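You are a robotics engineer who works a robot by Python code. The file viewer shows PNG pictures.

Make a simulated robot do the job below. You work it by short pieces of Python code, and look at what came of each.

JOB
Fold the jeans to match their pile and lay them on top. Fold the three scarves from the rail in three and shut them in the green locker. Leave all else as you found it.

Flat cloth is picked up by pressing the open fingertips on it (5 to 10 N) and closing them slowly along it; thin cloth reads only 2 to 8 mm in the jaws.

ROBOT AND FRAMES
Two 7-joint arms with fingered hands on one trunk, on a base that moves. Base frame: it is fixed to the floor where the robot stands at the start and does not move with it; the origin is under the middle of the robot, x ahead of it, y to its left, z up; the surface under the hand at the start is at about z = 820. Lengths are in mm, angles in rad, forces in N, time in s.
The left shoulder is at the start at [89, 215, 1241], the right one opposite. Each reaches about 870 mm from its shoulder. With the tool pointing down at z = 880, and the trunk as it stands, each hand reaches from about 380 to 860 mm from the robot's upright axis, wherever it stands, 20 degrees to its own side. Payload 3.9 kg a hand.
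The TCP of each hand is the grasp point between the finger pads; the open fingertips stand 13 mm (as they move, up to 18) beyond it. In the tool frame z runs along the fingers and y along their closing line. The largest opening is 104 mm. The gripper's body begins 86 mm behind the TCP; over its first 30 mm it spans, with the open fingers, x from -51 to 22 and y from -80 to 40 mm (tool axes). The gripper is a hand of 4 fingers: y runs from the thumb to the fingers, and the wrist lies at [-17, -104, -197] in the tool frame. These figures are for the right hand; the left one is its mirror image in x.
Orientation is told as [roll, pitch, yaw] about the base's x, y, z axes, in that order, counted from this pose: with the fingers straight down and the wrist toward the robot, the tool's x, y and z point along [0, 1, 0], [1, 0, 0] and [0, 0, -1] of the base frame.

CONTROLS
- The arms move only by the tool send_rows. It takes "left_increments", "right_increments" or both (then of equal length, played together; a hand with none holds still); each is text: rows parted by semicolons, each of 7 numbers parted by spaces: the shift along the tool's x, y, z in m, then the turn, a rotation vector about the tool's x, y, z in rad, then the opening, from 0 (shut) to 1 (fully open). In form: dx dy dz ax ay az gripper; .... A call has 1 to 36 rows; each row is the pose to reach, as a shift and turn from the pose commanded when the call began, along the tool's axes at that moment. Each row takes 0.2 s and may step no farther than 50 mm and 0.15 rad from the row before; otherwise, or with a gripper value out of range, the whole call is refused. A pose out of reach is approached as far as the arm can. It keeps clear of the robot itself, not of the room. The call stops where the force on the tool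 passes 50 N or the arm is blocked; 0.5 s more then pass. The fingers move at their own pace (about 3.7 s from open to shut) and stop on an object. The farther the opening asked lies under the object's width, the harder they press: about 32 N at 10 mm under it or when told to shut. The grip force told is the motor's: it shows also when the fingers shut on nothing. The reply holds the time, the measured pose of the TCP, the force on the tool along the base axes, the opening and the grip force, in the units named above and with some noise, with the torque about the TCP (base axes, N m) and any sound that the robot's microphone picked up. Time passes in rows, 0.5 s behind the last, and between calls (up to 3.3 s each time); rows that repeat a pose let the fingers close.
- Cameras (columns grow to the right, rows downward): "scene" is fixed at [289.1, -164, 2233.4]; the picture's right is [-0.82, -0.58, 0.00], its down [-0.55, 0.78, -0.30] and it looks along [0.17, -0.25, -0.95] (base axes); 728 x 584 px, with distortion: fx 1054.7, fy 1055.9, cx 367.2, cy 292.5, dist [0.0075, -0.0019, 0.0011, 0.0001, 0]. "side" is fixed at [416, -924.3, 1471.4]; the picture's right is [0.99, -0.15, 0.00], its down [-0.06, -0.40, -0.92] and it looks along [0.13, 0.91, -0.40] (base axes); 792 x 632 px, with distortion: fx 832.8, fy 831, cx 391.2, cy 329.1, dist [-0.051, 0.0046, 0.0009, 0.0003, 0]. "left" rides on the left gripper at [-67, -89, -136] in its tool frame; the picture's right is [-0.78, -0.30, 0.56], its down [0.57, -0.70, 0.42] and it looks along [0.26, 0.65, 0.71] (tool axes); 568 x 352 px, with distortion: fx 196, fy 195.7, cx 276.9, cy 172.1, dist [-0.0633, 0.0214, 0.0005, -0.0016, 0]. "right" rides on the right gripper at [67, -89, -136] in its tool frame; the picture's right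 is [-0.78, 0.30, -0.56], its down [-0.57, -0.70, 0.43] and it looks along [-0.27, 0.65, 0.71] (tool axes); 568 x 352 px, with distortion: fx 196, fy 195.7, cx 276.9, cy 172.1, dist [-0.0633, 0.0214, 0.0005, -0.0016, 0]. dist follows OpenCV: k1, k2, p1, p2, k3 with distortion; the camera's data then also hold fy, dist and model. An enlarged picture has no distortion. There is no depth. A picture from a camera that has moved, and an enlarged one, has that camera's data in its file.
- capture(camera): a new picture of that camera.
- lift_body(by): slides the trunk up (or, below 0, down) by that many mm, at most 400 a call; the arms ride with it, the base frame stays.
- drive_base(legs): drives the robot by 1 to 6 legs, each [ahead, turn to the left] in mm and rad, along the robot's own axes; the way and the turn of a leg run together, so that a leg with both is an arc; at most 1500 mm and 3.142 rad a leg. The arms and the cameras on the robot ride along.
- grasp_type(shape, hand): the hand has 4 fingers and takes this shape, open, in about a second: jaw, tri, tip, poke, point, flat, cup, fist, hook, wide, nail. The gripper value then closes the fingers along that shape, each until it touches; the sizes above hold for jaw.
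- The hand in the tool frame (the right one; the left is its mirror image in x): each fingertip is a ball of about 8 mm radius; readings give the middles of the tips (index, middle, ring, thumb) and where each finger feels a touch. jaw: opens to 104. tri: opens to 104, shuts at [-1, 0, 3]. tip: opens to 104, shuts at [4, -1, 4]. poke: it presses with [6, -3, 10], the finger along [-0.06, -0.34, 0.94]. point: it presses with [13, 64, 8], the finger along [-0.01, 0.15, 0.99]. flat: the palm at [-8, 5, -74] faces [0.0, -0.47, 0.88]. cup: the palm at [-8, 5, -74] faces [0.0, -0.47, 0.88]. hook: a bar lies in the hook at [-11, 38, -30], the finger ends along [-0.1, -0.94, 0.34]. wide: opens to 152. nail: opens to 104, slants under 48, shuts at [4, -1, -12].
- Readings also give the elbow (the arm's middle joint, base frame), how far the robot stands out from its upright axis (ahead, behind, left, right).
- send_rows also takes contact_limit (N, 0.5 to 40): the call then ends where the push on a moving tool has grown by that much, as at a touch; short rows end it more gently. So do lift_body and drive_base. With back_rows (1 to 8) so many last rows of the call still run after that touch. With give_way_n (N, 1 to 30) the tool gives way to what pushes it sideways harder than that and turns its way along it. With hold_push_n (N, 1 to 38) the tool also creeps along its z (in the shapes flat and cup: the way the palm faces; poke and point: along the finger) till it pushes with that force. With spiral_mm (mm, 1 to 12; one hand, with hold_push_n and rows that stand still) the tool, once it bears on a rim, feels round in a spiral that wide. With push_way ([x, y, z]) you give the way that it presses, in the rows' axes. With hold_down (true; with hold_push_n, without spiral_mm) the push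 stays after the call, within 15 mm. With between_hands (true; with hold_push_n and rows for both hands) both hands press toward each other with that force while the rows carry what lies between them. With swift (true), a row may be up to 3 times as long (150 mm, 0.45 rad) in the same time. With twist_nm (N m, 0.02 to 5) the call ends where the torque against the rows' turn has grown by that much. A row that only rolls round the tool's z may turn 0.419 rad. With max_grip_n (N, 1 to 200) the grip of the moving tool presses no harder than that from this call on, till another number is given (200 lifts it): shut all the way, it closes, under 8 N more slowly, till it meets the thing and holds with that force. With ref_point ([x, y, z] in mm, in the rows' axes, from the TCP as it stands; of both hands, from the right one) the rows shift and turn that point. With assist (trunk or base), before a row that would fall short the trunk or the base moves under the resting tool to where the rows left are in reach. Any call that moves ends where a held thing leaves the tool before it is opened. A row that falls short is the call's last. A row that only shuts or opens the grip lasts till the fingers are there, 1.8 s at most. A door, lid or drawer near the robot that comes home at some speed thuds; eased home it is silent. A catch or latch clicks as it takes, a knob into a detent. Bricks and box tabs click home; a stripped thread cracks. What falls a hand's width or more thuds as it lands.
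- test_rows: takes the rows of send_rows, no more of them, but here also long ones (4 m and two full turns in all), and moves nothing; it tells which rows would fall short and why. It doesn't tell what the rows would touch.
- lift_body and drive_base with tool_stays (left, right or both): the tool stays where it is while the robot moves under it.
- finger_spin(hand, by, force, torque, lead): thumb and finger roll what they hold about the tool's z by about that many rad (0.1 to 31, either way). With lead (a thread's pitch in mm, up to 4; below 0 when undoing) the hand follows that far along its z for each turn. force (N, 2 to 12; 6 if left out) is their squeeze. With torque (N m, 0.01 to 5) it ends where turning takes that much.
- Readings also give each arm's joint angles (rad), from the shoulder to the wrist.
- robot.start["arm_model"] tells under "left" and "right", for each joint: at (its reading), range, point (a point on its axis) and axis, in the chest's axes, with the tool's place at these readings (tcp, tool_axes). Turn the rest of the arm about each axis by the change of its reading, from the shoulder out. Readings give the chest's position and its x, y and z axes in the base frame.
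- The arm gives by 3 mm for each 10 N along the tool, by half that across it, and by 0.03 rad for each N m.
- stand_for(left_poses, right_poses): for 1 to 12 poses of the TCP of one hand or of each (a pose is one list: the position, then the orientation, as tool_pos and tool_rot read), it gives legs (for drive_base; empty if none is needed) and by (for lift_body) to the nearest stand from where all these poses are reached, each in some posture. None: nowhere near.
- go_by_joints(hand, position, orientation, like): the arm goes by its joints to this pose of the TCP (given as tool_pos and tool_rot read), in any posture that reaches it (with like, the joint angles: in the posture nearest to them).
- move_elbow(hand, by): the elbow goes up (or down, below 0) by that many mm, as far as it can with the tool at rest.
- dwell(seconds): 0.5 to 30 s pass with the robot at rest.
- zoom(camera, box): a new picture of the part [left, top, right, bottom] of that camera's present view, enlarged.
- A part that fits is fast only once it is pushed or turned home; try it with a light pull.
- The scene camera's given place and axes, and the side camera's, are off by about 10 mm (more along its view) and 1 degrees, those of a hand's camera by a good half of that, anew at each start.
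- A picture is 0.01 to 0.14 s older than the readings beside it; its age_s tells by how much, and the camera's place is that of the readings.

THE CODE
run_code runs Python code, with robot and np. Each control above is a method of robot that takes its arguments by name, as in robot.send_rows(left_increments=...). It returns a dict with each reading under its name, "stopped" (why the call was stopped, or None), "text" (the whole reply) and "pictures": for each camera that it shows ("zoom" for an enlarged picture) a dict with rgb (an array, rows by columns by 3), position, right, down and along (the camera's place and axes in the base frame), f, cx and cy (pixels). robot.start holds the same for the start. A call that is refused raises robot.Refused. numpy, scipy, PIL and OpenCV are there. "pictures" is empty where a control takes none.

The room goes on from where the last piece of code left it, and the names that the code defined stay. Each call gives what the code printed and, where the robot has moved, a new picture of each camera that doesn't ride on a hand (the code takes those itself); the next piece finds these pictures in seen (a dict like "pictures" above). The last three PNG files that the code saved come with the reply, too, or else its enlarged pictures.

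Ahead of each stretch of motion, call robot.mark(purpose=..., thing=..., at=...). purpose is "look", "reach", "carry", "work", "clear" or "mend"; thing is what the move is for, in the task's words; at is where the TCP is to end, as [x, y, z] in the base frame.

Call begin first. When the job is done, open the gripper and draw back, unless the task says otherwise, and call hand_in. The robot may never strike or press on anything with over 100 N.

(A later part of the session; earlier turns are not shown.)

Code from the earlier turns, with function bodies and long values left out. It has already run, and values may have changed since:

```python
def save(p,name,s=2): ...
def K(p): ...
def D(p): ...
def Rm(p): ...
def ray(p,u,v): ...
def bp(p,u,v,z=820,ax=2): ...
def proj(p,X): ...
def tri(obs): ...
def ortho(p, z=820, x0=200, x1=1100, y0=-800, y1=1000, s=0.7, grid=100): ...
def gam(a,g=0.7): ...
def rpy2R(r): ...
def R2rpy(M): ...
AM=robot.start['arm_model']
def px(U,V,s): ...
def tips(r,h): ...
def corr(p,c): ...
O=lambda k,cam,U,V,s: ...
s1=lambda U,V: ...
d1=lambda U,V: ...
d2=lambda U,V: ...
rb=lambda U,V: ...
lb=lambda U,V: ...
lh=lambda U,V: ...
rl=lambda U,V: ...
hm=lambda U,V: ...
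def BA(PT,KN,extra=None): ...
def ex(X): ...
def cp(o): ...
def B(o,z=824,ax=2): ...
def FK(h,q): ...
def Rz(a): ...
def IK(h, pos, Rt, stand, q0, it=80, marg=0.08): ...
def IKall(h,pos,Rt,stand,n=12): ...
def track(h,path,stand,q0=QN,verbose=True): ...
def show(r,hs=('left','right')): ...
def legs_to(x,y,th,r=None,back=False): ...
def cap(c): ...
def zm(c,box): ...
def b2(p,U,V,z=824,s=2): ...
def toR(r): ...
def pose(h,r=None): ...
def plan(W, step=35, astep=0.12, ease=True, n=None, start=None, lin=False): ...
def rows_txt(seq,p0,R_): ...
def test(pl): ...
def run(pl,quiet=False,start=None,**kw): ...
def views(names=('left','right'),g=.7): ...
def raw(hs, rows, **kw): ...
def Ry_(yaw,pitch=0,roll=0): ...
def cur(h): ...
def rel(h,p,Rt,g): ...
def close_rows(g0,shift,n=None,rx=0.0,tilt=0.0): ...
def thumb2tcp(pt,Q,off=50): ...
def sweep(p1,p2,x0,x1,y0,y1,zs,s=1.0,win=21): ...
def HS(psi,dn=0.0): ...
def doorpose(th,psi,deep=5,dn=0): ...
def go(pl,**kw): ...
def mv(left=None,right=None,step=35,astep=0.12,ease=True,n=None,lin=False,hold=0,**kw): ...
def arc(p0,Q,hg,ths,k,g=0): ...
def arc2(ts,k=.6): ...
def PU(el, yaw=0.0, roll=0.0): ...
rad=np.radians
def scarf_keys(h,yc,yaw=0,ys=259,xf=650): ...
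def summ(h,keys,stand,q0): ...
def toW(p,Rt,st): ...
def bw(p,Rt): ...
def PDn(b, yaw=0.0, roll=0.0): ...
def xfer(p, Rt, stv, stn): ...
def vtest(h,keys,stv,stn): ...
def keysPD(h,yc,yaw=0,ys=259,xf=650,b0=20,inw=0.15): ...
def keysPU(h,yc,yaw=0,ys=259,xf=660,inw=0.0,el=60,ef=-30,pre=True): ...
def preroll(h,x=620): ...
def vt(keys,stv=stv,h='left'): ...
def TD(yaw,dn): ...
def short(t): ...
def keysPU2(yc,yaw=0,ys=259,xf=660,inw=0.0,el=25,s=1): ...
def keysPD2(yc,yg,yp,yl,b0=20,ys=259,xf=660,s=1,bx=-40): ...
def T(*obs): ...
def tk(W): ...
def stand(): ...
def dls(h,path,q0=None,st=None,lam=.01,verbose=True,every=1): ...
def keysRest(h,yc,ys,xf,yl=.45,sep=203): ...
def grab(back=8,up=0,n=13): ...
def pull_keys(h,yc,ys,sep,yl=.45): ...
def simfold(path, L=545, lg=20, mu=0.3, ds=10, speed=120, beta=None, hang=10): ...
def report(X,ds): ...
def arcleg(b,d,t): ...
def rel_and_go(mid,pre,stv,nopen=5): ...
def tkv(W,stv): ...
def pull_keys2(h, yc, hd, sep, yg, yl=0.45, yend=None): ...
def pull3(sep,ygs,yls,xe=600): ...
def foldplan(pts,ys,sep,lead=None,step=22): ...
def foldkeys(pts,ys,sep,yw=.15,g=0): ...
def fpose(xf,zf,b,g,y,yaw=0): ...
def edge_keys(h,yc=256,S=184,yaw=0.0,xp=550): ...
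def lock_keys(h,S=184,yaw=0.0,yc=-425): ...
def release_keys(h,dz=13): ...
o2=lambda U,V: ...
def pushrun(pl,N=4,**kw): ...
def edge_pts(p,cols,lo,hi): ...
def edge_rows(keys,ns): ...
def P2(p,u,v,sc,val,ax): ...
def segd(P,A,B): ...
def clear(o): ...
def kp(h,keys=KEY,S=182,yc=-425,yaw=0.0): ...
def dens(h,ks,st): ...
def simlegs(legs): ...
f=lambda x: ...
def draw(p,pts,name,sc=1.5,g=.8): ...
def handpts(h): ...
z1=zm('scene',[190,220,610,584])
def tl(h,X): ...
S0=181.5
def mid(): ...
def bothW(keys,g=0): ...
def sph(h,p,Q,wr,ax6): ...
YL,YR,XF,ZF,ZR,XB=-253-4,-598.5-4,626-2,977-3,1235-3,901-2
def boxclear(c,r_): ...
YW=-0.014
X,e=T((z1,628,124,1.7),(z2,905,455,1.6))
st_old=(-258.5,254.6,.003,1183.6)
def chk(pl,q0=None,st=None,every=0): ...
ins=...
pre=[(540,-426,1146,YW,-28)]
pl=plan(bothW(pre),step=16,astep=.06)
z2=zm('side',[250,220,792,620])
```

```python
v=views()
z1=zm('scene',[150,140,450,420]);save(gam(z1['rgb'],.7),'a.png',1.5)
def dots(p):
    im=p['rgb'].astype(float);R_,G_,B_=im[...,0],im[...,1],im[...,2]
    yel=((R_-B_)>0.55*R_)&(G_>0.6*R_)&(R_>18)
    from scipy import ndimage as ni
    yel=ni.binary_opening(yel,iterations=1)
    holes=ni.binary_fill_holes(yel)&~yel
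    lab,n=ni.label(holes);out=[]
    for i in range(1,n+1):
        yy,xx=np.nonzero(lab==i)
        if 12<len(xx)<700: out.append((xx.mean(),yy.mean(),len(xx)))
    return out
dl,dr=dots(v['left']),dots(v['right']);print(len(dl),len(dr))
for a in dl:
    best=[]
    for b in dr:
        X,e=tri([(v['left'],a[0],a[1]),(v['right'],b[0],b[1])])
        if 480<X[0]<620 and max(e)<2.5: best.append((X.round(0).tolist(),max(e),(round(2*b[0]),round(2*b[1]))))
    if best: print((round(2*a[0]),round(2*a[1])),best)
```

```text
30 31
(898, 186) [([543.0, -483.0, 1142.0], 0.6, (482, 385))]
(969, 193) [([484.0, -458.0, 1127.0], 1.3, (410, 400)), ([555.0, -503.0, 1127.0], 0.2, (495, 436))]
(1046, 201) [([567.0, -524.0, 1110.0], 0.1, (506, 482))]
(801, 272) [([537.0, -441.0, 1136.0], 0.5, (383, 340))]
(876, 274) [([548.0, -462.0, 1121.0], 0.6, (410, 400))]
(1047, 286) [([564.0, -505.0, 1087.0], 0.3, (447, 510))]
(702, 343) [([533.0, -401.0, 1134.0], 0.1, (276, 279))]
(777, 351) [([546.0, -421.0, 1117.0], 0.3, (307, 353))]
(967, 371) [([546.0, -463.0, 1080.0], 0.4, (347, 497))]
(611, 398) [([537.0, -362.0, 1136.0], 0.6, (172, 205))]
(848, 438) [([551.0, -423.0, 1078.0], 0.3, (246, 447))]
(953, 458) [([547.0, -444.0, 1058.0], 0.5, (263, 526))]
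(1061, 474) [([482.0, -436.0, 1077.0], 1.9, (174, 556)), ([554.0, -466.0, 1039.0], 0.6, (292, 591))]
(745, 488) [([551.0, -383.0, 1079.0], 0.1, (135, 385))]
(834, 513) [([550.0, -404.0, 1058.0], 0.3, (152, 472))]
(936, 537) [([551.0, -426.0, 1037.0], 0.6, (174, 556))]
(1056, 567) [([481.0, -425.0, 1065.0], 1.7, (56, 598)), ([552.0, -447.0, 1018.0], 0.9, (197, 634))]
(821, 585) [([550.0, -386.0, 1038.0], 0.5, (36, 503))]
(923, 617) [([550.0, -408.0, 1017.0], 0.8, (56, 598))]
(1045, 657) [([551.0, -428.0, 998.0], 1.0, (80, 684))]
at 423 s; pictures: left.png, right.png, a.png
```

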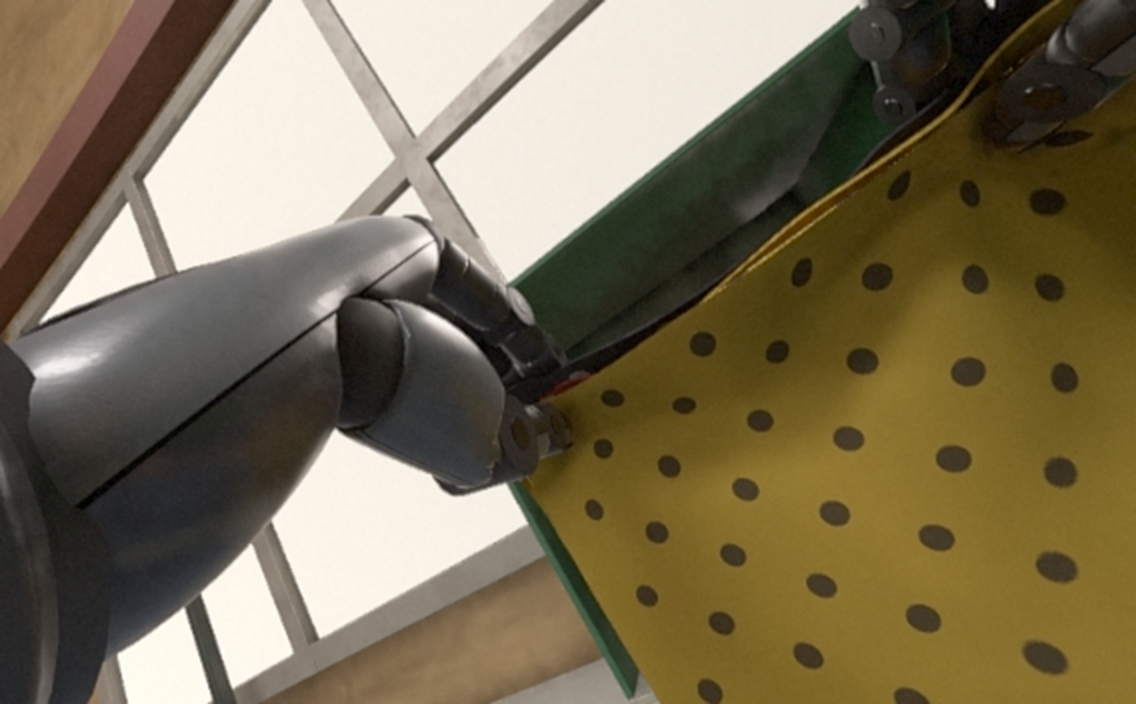

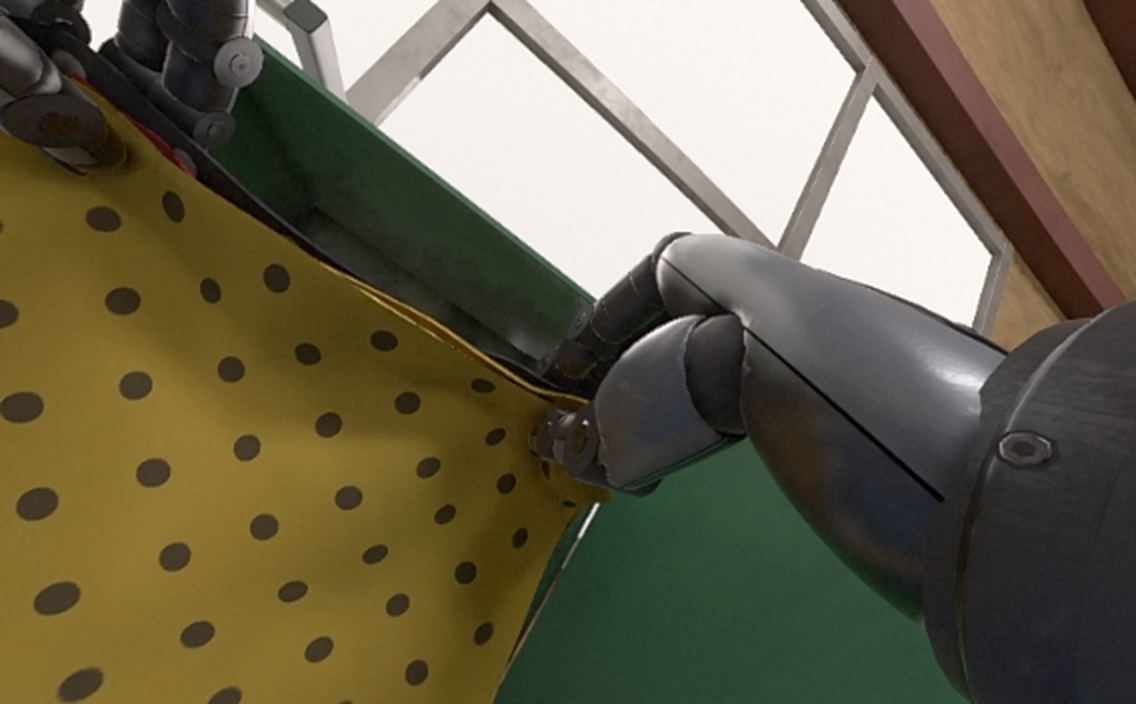

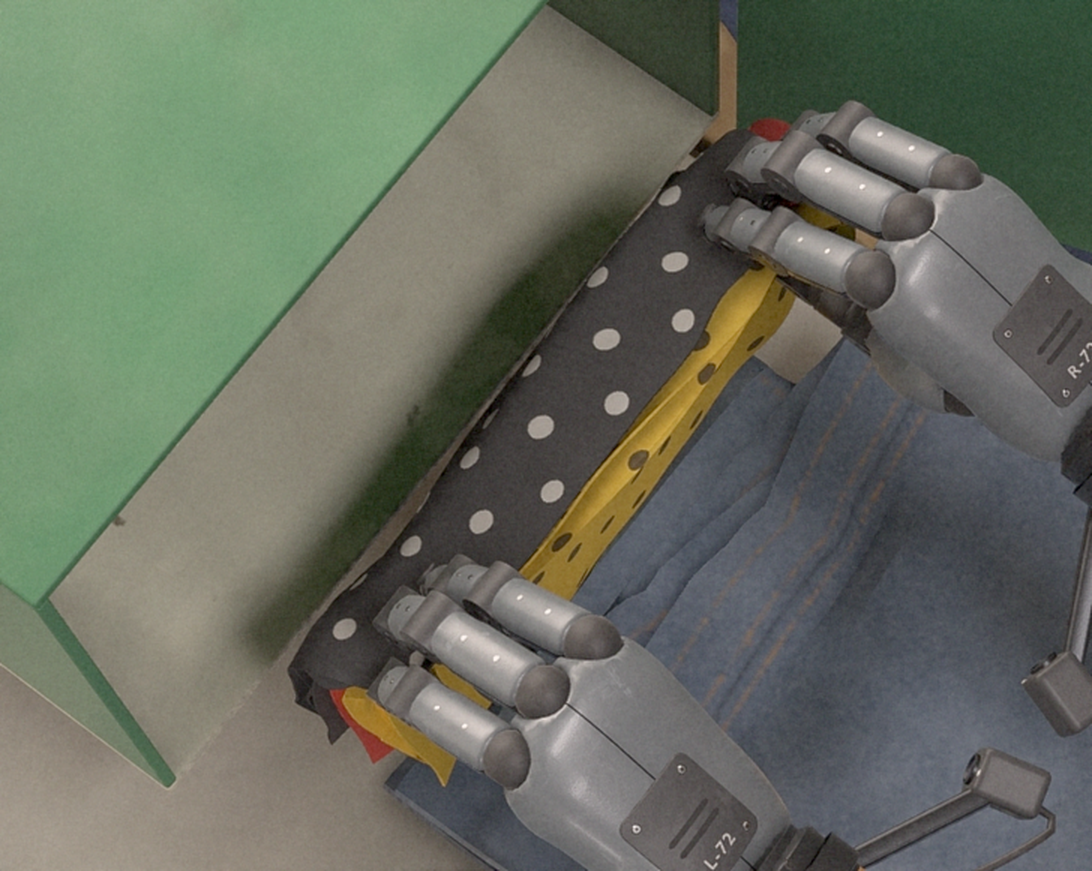

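```python
print('left cam: wall bottom corner pred',proj(v['left'],[[627.8,-251.9,974]])*2,'obs (630,697)')
print('roof edge pred',proj(v['left'],[[626,-330,1232],[624,-450,1232],[626,-330,1238],[624,-450,1238]])*2)
def jeansclear(res,pl):
    for h in res:
        m=1e9
        for (p,Q,g),a in zip(pl[h],res[h]):
            ax=a[3][5]*(1 if h=='right' else -1);c=a[2][5]-72*ax
            d=np.maximum(0,np.maximum(np.array([223,-596,800])-c,c-np.array([565,-322,927])));m=min(m,np.linalg.norm(d)-35)
        print(h,'fork-jeans',round(m))
for xm in (800,815):
    insA=[(705,-428,1143,YW,-28)]
    insB=[(xm,-429,1140,YW,-31),(xm-9,-429,1122,YW,-33),(xm-30,-429,1094,YW,-37),(xm-70,-429,1052,YW,-42),(xm-115,-428,1018,YW,-47),(xm-150,-428,998,YW,-49)]
    pl=plan(bothW(insA+insB+[(705,-429,998,YW,-49)]),step=16,astep=.07);print(xm,len(pl['left']));res=chk(pl,every=3 if xm==815 else 0);jeansclear(res,pl)
print(tk({h:[(p,Q) for p,Q,g in w] for h,w in bothW(insA+insB).items()}))
```

```text
left cam: wall bottom corner pred [[638.336 702.152]] obs (630,697)
roof edge pred [[519.632 286.96 ]
 [670.84  165.747]
 [515.166 279.979]
 [664.883 158.623]]
800 35
left {'L': (20, 'ring', 782), 'floor': (25, 'thumb', 706), 'roof': (5, 'kn', 674)} door/jeans/edges (235, 95, 32) e0
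right {'R': (26, 'ring', 779), 'floor': (25, 'thumb', 703), 'roof': (5, 'kn', 671), 'door': (30, 'wrtop', 798)} door/jeans/edges (26, 80, 30) e0
left fork-jeans 46
right fork-jeans 48
815 35
     [ 550. -336. 1145.] [ 0.19  0.23 -0.76  1.87 -1.3  -1.05  1.36] elb [ 172.  -36. 1024.] fork dir [ 0.15 -0.22 -0.96]
     [ 597. -336. 1145.] [ 0.28  0.22 -0.69  1.76 -1.25 -0.99  1.39] elb [ 199.  -44. 1033.] fork dir [ 0.15 -0.18 -0.97]
     [ 643. -337. 1144.] [ 0.38  0.22 -0.64  1.62 -1.21 -0.94  1.45] elb [ 227.  -53. 1045.] fork dir [ 0.15 -0.13 -0.98]
     [ 690. -337. 1143.] [ 0.49  0.22 -0.6   1.46 -1.2  -0.88  1.52] elb [ 255.  -62. 1061.] fork dir [ 0.16 -0.06 -0.99]
     [ 743. -338. 1143.] [ 0.62  0.22 -0.56  1.25 -1.18 -0.8   1.6 ] elb [ 286.  -76. 1084.] fork dir [ 0.14  0.03 -0.99]
     [ 800. -338. 1142.] [ 0.79  0.21 -0.55  0.98 -1.19 -0.72  1.73] elb [ 319.  -96. 1119.] fork dir [ 0.12  0.16 -0.98]
     [ 810. -338. 1128.] [ 0.82  0.19 -0.54  0.9  -1.16 -0.7   1.74] elb [ 323. -103. 1125.] fork dir [ 0.08  0.17 -0.98]
     [ 782. -338. 1089.] [ 0.71  0.17 -0.53  1.01 -1.08 -0.72  1.6 ] elb [ 301.  -99. 1100.] fork dir [-0.01  0.03 -1.  ]
     [ 750. -338. 1055.] [ 0.6   0.15 -0.54  1.12 -1.03 -0.76  1.51] elb [ 277.  -93. 1078.] fork dir [-0.08 -0.06 -0.99]
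     [ 713. -337. 1026.] [ 0.49  0.13 -0.55  1.24 -0.98 -0.81  1.41] elb [ 250.  -87. 1059.] fork dir [-0.15 -0.16 -0.98]
     [ 669. -337.  999.] [ 0.37  0.12 -0.59  1.37 -0.98 -0.86  1.37] elb [ 217.  -79. 1041.] fork dir [-0.2  -0.2  -0.96]
     [ 696. -338.  998.] [ 0.45  0.11 -0.57  1.26 -0.96 -0.82  1.39] elb [ 237.  -87. 1051.] fork dir [-0.21 -0.18 -0.96]
left {'L': (9, 'fork', 816), 'floor': (25, 'thumb', 706), 'roof': (5, 'kn', 674)} door/jeans/edges (234, 96, 24) e0
     [ 547. -517. 1145.] [ 0.02  0.41 -0.39  1.97 -0.96 -0.33  1.29] elb [   9. -608. 1033.] fork dir [ 0.15  0.27 -0.95]
     [ 594. -518. 1145.] [ 0.16  0.36 -0.38  1.81 -0.96 -0.31  1.3 ] elb [  53. -601. 1035.] fork dir [ 0.15  0.26 -0.95]
     [ 641. -518. 1144.] [ 0.28  0.28 -0.34  1.63 -1.   -0.25  1.32] elb [  95. -584. 1040.] fork dir [ 0.15  0.24 -0.96]
     [ 688. -519. 1143.] [ 0.4   0.15 -0.23  1.42 -1.12 -0.14  1.35] elb [ 136. -553. 1049.] fork dir [ 0.16  0.22 -0.96]
     [ 741. -519. 1143.] [ 0.58 -0.08  0.06  1.15 -1.27  0.04  1.22] elb [ 185. -496. 1074.] fork dir [ 0.14  0.34 -0.93]
     [ 797. -520. 1142.] [ 0.89 -0.24  0.48  0.81 -1.17  0.17  0.78] elb [ 241. -456. 1134.] fork dir [ 0.09  0.71 -0.7 ]
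     [ 808. -520. 1128.] [ 0.95 -0.23  0.54  0.71 -1.14  0.17  0.71] elb [ 251. -458. 1148.] fork dir [ 0.06  0.76 -0.65]
     [ 780. -520. 1089.] [ 0.74 -0.07  0.11  0.85 -1.25  0.03  1.2 ] elb [ 220. -499. 1105.] fork dir [-0.    0.36 -0.93]
     [ 747. -520. 1055.] [ 0.63  0.22 -0.38  1.03 -0.92 -0.19  1.37] elb [ 189. -567. 1088.] fork dir [-0.08  0.2  -0.98]
     [ 711. -519. 1026.] [ 0.54  0.36 -0.56  1.21 -0.69 -0.33  1.31] elb [ 161. -602. 1080.] fork dir [-0.14  0.26 -0.95]
     [ 666. -519.  999.] [ 0.43  0.44 -0.62  1.38 -0.62 -0.41  1.27] elb [ 125. -622. 1069.] fork dir [-0.19  0.3  -0.94]
     [ 694. -520.  998.] [ 0.51  0.39 -0.61  1.25 -0.62 -0.36  1.28] elb [ 150. -611. 1077.] fork dir [-0.2   0.29 -0.94]
right {'R': (25, 'wrtop', 813), 'floor': (25, 'thumb', 703), 'roof': (5, 'kn', 671), 'door': (24, 'wrtop', 813)} door/jeans/edges (22, 80, 22) e0
left fork-jeans 46
right fork-jeans 48
every row is in reach
left
at 423 s; pictures: scene, side
```

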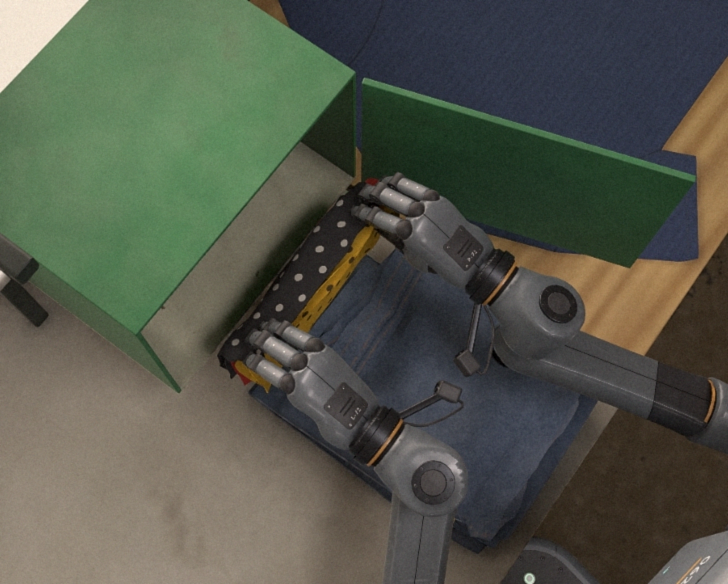

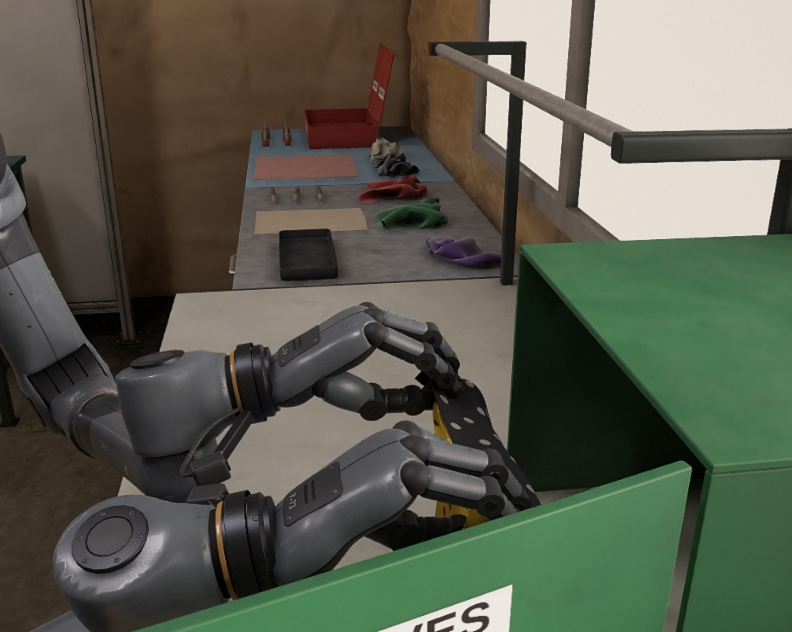

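```python
kr=T((z1,908,215,1.5),(z2,358,525,1.5));kl=T((z1,545,692,1.5),(z2,272,240,1.5));print(kr,kl)
top=max(kr[0][2],kl[0][2])+9.5
zc=min(1144,1145.3+(1235-8-top));print('top',top,'zc',zc)
insA=[(722,-428,zc,YW,-28)]
pl=plan(bothW(insA),step=18,astep=.07);res=chk(pl)
print([res[h][-1][0].round(2) for h in res])
if zc>1136:
    robot.mark(purpose='carry',thing='the three folded scarves',at=[705,-429,1000])
    r=go(pl)
    v=views()
```

```text
(array([ 486.5, -522.8, 1217.5]), [0.5, 0.5]) (array([ 488.4, -321.7, 1216. ]), [0.2, 0.2])
top 1227.0 zc 1144
left {'L': (29, 'knr', 688), 'roof': (5, 'kn', 717)} door/jeans/edges (254, 148, 93) e0
right {'R': (35, 'pipr', 720), 'roof': (5, 'kn', 714), 'door': (40, 'knr', 668)} door/jeans/edges (49, 80, 91) e0
[array([ 0.57,  0.22, -0.58,  1.33, -1.19, -0.83,  1.58]), array([ 0.5 , -0.02, -0.04,  1.25, -1.25, -0.  ,  1.29])]
t 426.2 stopped: None base [-24.1, -265.6, -0.201] chest [-26.6, -265.7, 1300.8]
  left [722.7, -337.2, 1144.2] [0.003, -1.086, -0.014] F [0.2, -0.3, -0.6] T [0.02, 0.0, 0.03] gap 1.2 gf 32.5 q [ 0.57  0.21 -0.57  1.33 -1.21 -0.83  1.58] elb [273.1, -71.1, 1074.1]
  right [721.4, -518.8, 1143.6] [-0.007, -1.082, -0.011] F [2.3, -1.5, -0.3] T [0.02, 0.07, 0.3] gap 0.0 gf 32.4 q [ 0.5  -0.   -0.04  1.25 -1.31 -0.01  1.36] elb [167.2, -514.0, 1060.0]
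  + left joints allow a turn about the tool's z of [2.094, -0.698]
  + right joints allow a turn about the tool's z of [0.0, -5.061]
at 427 s; pictures: scene, side, left.png, right.png
```

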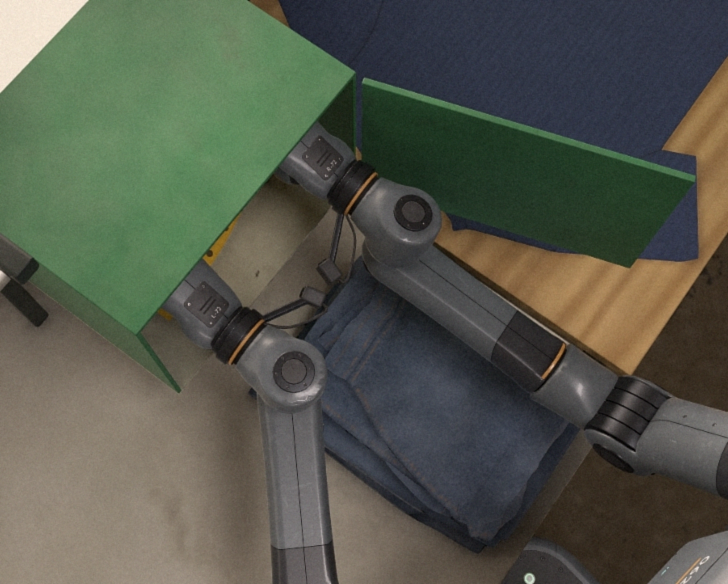

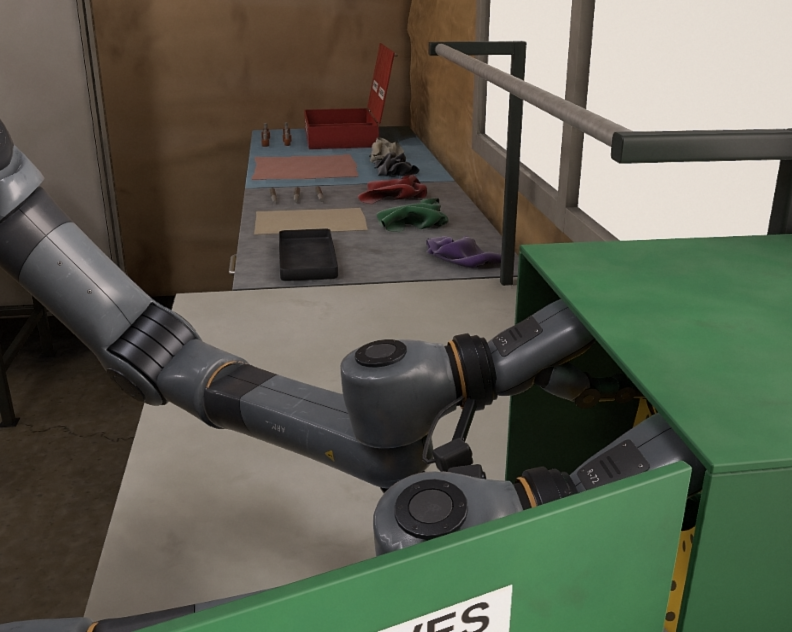

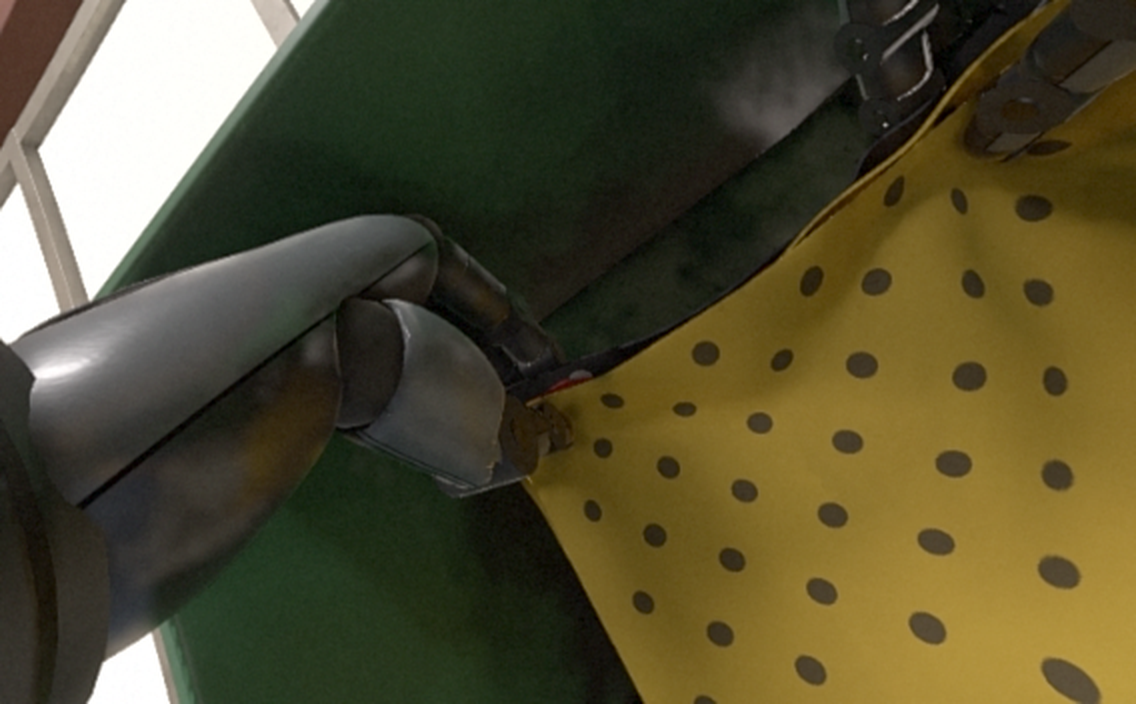

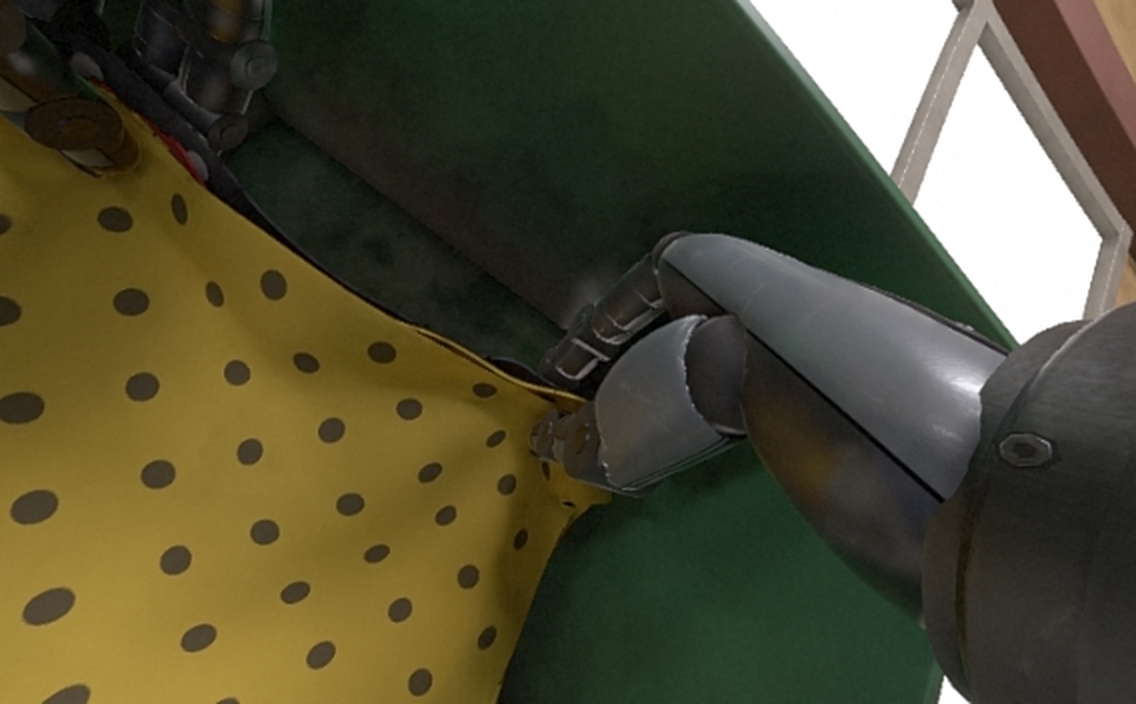

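```python
def stereo(v,xr,emax=1.5):
    dl,dr=dots(v['left']),dots(v['right']);out=[]
    for a in dl:
        best=[]
        for b in dr:
            X,e=tri([(v['left'],a[0],a[1]),(v['right'],b[0],b[1])])
            if xr[0]<X[0]<xr[1] and max(e)<emax: best.append((max(e),X.round(0).tolist(),(round(2*b[0]),round(2*b[1]))))
        if best: print((round(2*a[0]),round(2*a[1])),sorted(best))
v=views()
stereo(v,(680,770))
print(T((v['left'],1070,681,2),(v['right'],62,700,2)))
z1=zm('scene',[140,150,370,350]);save(gam(z1['rgb'],.6),'a.png',1.5)
z2=zm('side',[600,380,792,632]);save(gam(z2['rgb'],.6),'b.png',1.5)
```

```text
(893, 193) [(0.4, [736.0, -488.0, 1140.0], (483, 389))]
(876, 283) [(0.0, [741.0, -467.0, 1116.0], (409, 409))]
(861, 366) [(0.2, [742.0, -445.0, 1093.0], (330, 429))]
(974, 375) [(0.3, [733.0, -468.0, 1074.0], (349, 503))]
(965, 380) [(0.2, [743.0, -469.0, 1071.0], (349, 503))]
(608, 400) [(0.0, [733.0, -358.0, 1134.0], (178, 207))]
(759, 424) [(0.2, [749.0, -403.0, 1093.0], (236, 372))]
(847, 443) [(0.0, [746.0, -425.0, 1071.0], (249, 451))]
(952, 465) [(0.4, [741.0, -448.0, 1050.0], (264, 531))]
(1052, 475) [(0.6, [750.0, -471.0, 1030.0], (294, 592))]
(743, 492) [(0.2, [748.0, -382.0, 1073.0], (142, 386))]
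(831, 516) [(0.2, [747.0, -405.0, 1049.0], (158, 474))]
(934, 543) [(0.4, [745.0, -428.0, 1028.0], (175, 559))]
(1056, 572) [(0.6, [745.0, -451.0, 1007.0], (198, 637))]
(821, 592) [(0.1, [742.0, -385.0, 1029.0], (33, 506))]
(926, 629) [(0.4, [742.0, -408.0, 1006.0], (48, 606))]
(array([ 733.2, -430.3,  990.5]), [0.2, 0.2])
at 427 s; pictures: right.png, a.png, b.png
```

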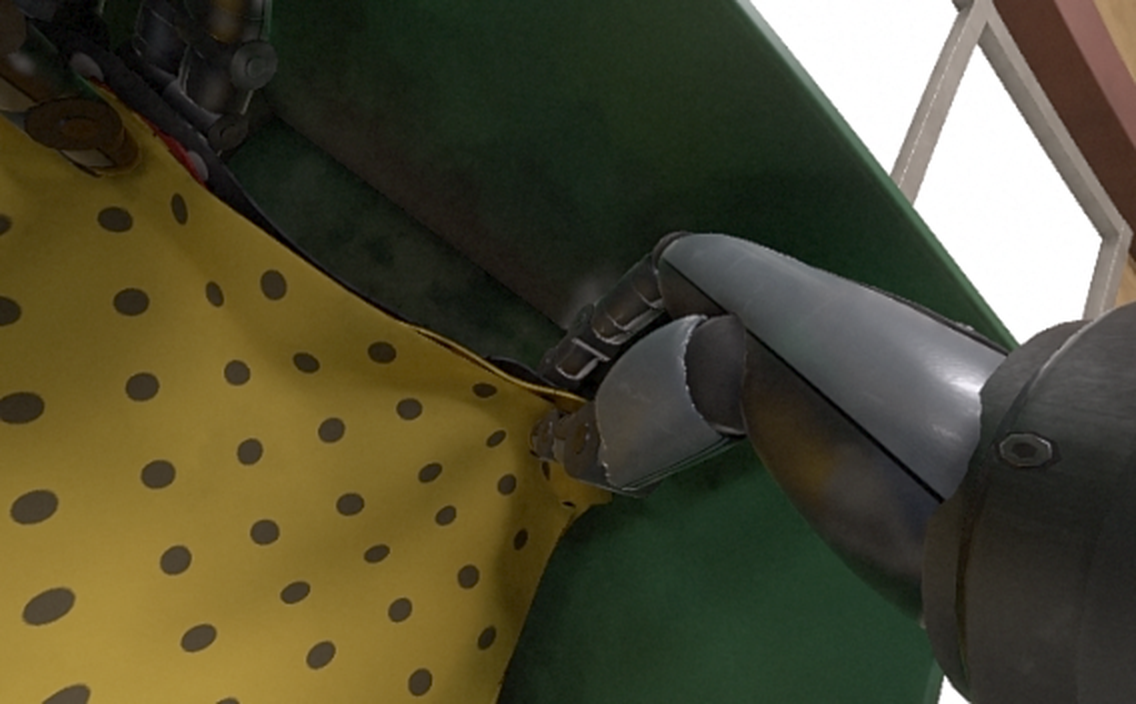

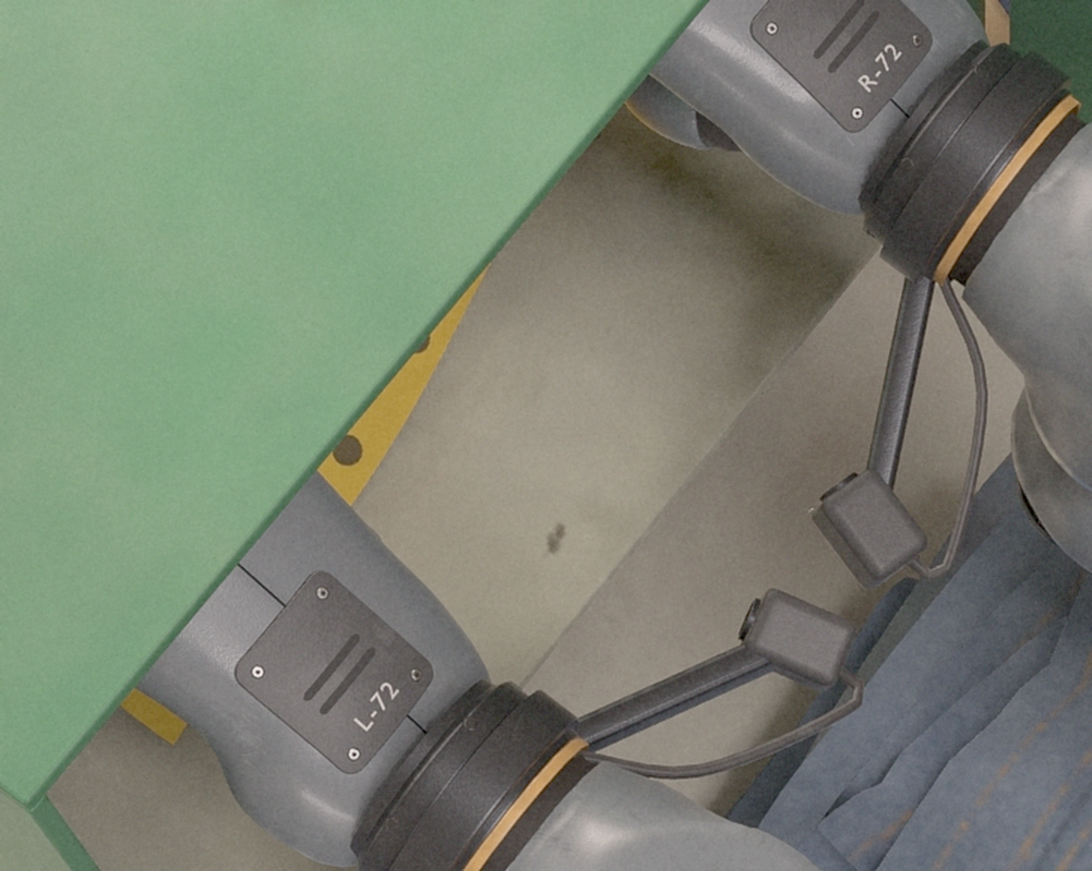

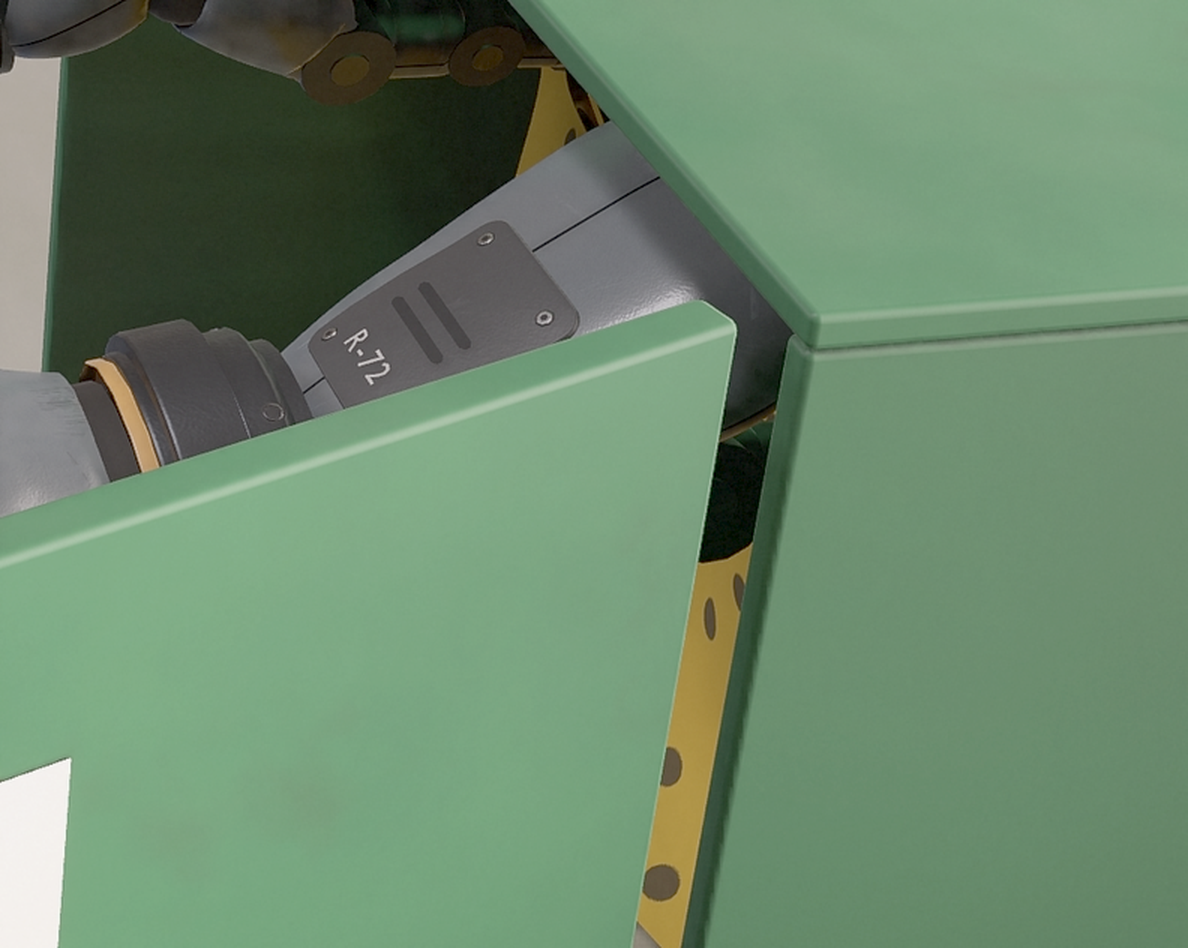

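```python
for u,v_ in ((490,268),(420,395),(355,505),(177,745),(347,450),(422,343),(125,708)):
    print((u,v_),P2(z1,u,v_,1.5,979,2),P2(z1,u,v_,1.5,990,2))
for u,v_ in ((660,882),(670,767),(709,619),(640,925)):
    print((u,v_),[P2(z2,u,v_,1.5,x,0) for x in (720,735,745)])
```

```text
(490, 268) [ 712. -477.  979.] [ 708. -475.  990.]
(420, 395) [ 704. -434.  979.] [ 700. -432.  990.]
(355, 505) [ 698. -396.  979.] [ 695. -394.  990.]
(177, 745) [ 695. -310.  979.] [ 691. -309.  990.]
(347, 450) [ 711. -408.  979.] [ 707. -406.  990.]
(422, 343) [ 713. -447.  979.] [ 710. -445.  990.]
(125, 708) [ 714. -310.  979.] [ 710. -309.  990.]
(660, 882) [array([ 720., -435.,  973.]), array([ 735., -410.,  949.]), array([ 745., -394.,  932.])]
(670, 767) [array([ 720., -431., 1003.]), array([ 735., -406.,  980.]), array([ 745., -390.,  964.])]
(709, 619) [array([ 720., -436., 1047.]), array([ 735., -412., 1027.]), array([ 745., -396., 1013.])]
(640, 925) [array([ 720., -430.,  956.]), array([ 735., -405.,  930.]), array([ 745., -389.,  914.])]
at 427 s; pictures: none, as the robot has not moved
```

```python
def sph(h,p,Q,wr,ax6):
    m=1 if h=='right' else -1
    t=lambda x,y,z:p+Q@np.array([m*x,y,z])
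    fl=Q@np.array([0,.66,.75])
    return [('kn',t(-11,39,-81)-[0,0,3],9.5),('knr',t(-37,33,-82),11),('pip',t(-11,46,-37)-[0,0,3],10),('pipr',t(-37,40,-38),12),('thumb',t(0,-8,2),8),('thumb2',t(5,-43,-45),11),('cam',t(67,-95,-150),22),
            ('ring',wr+65*fl,42),('wr',wr,47),('wrtop',wr,45),('fork',wr,43)]
up=[(724,-432,1158,YW,-17)]
for xm in (785,795):
    lay=[(xm,-435,1158,YW,-17),(xm-8,-435,1146,YW,-22),(xm-22,-434,1122,YW,-29),(xm-45,-432,1088,YW,-36),(xm-85,-430,1046,YW,-42),(xm-125,-429,1014,YW,-46),(xm-150,-429,997,YW,-48)]
    pl=plan(bothW(up+lay+[(705,-429,997,YW,-48)]),step=14,astep=.05);print(xm,len(pl['left']));res=chk(pl,every=3 if xm==795 else 0);jeansclear(res,pl)
print(tk({h:[(p,Q) for p,Q,g in w] for h,w in bothW(up+lay).items()}))
```

```text
785 32
left {'L': (6, 'fork', 786), 'floor': (8, 'thumb', 636), 'roof': (5, 'kn', 723)} door/jeans/edges (231, 90, 44) e0
right {'R': (20, 'ring', 783), 'floor': (8, 'thumb', 633), 'roof': (5, 'kn', 721), 'door': (25, 'wrtop', 783)} door/jeans/edges (23, 77, 33) e3
left fork-jeans 41
right fork-jeans 44
795 32
     [ 723. -338. 1147.] [ 0.57  0.22 -0.58  1.32 -1.24 -0.83  1.61] elb [ 275.  -69. 1074.] fork dir [ 0.18  0.04 -0.98]
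     [ 725. -341. 1158.] [ 0.61  0.27 -0.63  1.25 -1.43 -0.87  1.84] elb [ 286.  -61. 1083.] fork dir [ 0.32  0.26 -0.91]
     [ 763. -343. 1158.] [ 0.72  0.26 -0.63  1.06 -1.47 -0.85  1.98] elb [ 310.  -75. 1105.] fork dir [ 0.32  0.39 -0.86]
     [ 795. -344. 1156.] [ 0.82  0.25 -0.63  0.89 -1.47 -0.81  2.06] elb [ 326.  -90. 1126.] fork dir [ 0.29  0.46 -0.84]
     [ 779. -344. 1130.] [ 0.72  0.2  -0.56  1.02 -1.31 -0.76  1.81] elb [ 307.  -90. 1104.] fork dir [ 0.17  0.24 -0.96]
     [ 757. -342. 1096.] [ 0.63  0.16 -0.53  1.12 -1.17 -0.76  1.61] elb [ 285.  -92. 1083.] fork dir [ 0.05  0.04 -1.  ]
     [ 730. -340. 1064.] [ 0.54  0.13 -0.53  1.22 -1.1  -0.78  1.5 ] elb [ 262.  -89. 1066.] fork dir [-0.04 -0.07 -1.  ]
     [ 699. -339. 1036.] [ 0.45  0.12 -0.55  1.3  -1.05 -0.82  1.42] elb [ 238.  -85. 1051.] fork dir [-0.11 -0.15 -0.98]
     [ 665. -338. 1010.] [ 0.35  0.11 -0.58  1.39 -1.04 -0.85  1.38] elb [ 212.  -80. 1037.] fork dir [-0.16 -0.19 -0.97]
     [ 651. -338.  997.] [ 0.31  0.1  -0.59  1.41 -1.03 -0.87  1.36] elb [ 201.  -78. 1032.] fork dir [-0.19 -0.2  -0.96]
     [ 696. -338.  997.] [ 0.43  0.1  -0.55  1.25 -1.01 -0.8   1.41] elb [ 233.  -89. 1048.] fork dir [-0.19 -0.16 -0.97]
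left {'L': (-2, 'fork', 794), 'floor': (8, 'thumb', 646), 'roof': (5, 'kn', 723)} door/jeans/edges (230, 91, 39) e0
     [ 721. -519. 1146.] [ 0.51 -0.14  0.1   1.24 -1.33  0.09  1.21] elb [ 169. -480. 1063.] fork dir [ 0.17  0.35 -0.92]
     [ 722. -522. 1158.] [ 0.6  -0.37  0.41  1.19 -1.16  0.35  0.73] elb [ 182. -422. 1084.] fork dir [ 0.23  0.74 -0.63]
     [ 760. -525. 1158.] [ 0.78 -0.35  0.55  0.98 -1.02  0.4   0.53] elb [ 216. -428. 1113.] fork dir [ 0.18  0.86 -0.47]
     [ 793. -526. 1156.] [ 0.93 -0.3   0.65  0.78 -0.93  0.41  0.4 ] elb [ 245. -441. 1142.] fork dir [ 0.14  0.92 -0.37]
     [ 776. -525. 1130.] [ 0.78 -0.26  0.44  0.92 -1.09  0.22  0.7 ] elb [ 223. -450. 1113.] fork dir [ 0.12  0.76 -0.64]
     [ 754. -523. 1096.] [ 0.62 -0.05  0.04  1.02 -1.18  0.02  1.17] elb [ 194. -502. 1081.] fork dir [ 0.05  0.39 -0.92]
     [ 727. -522. 1064.] [ 0.54  0.22 -0.35  1.16 -0.91 -0.2   1.31] elb [ 169. -568. 1072.] fork dir [-0.04  0.26 -0.96]
     [ 697. -520. 1036.] [ 0.47  0.33 -0.49  1.29 -0.74 -0.31  1.27] elb [ 145. -596. 1066.] fork dir [-0.1   0.3  -0.95]
     [ 663. -520. 1010.] [ 0.39  0.4  -0.56  1.41 -0.66 -0.38  1.24] elb [ 117. -613. 1060.] fork dir [-0.15  0.32 -0.93]
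     [ 648. -520.  997.] [ 0.35  0.43 -0.58  1.45 -0.63 -0.4   1.23] elb [ 105. -619. 1058.] fork dir [-0.18  0.33 -0.93]
     [ 694. -520.  997.] [ 0.48  0.35 -0.55  1.24 -0.66 -0.33  1.25] elb [ 146. -599. 1069.] fork dir [-0.18  0.32 -0.93]
right {'R': (20, 'ring', 791), 'floor': (8, 'thumb', 643), 'roof': (5, 'kn', 721), 'door': (22, 'wrtop', 791)} door/jeans/edges (21, 76, 27) e3
left fork-jeans 41
right fork-jeans 44
every row is in reach
left
at 427 s; pictures: scene, side
```

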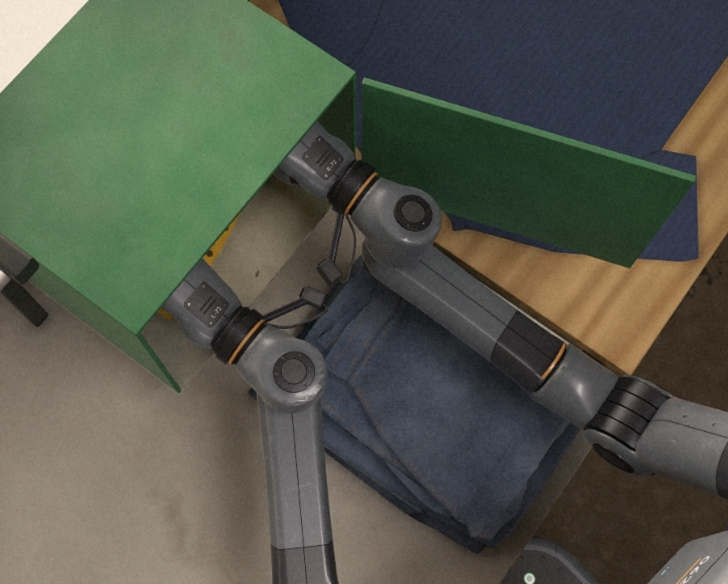

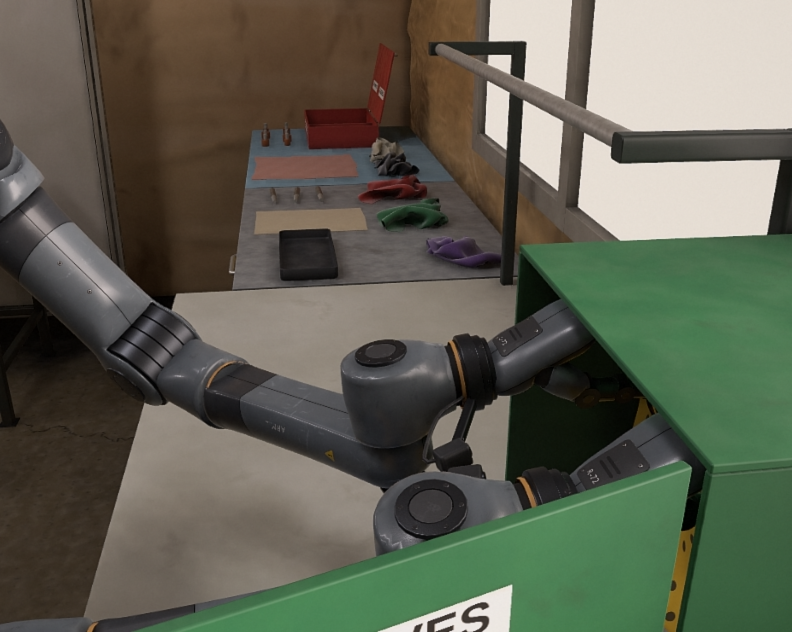

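```python
print(AM['right']['range'])
up=[(723,-433,1158,YW,-17)]
pl=plan(bothW(up),step=8,astep=.04);print(len(pl['left']))
robot.mark(purpose='carry',thing='the three folded scarves',at=[723,-433,1158])
r=go(pl,contact_limit=6)
v=views()
z1=zm('scene',[140,150,370,350]);save(gam(z1['rgb'],.6),'a.png',1.2)
z2=zm('side',[600,380,792,632]);save(gam(z2['rgb'],.6),'b.png',1.2)
```

```text
[[-1.15192, 2.96706], [-0.40143, 2.56563], [-2.56563, 2.56563], [0.03491, 2.51327], [-2.86234, 2.86234], [-2.00713, 2.00713], [-3.00197, 3.00197]]
7
t 430.3 stopped: None base [-24.1, -265.6, -0.201] chest [-26.5, -265.8, 1302.0]
  left [724.7, -342.0, 1158.0] [0.009, -1.271, -0.024] F [-0.1, -0.5, -0.8] T [0.0, -0.02, 0.04] gap 1.2 gf 31.8 q [ 0.61  0.27 -0.64  1.23 -1.45 -0.88  1.87] elb [286.9, -61.1, 1086.0]
  right [721.0, -524.0, 1159.1] [0.0, -1.272, -0.014] F [3.0, -1.7, -1.3] T [0.0, -0.14, 0.34] gap 0.0 gf 32.1 q [ 0.5  -0.15  0.01  1.34 -0.18  0.11  0.08] elb [165.9, -472.1, 1062.0]
  + left joints allow a turn about the tool's z of [2.443, -0.698]
  + right joints allow a turn about the tool's z of [0.0, -5.585]
at 431 s; pictures: scene, side, right.png, a.png, b.png
```

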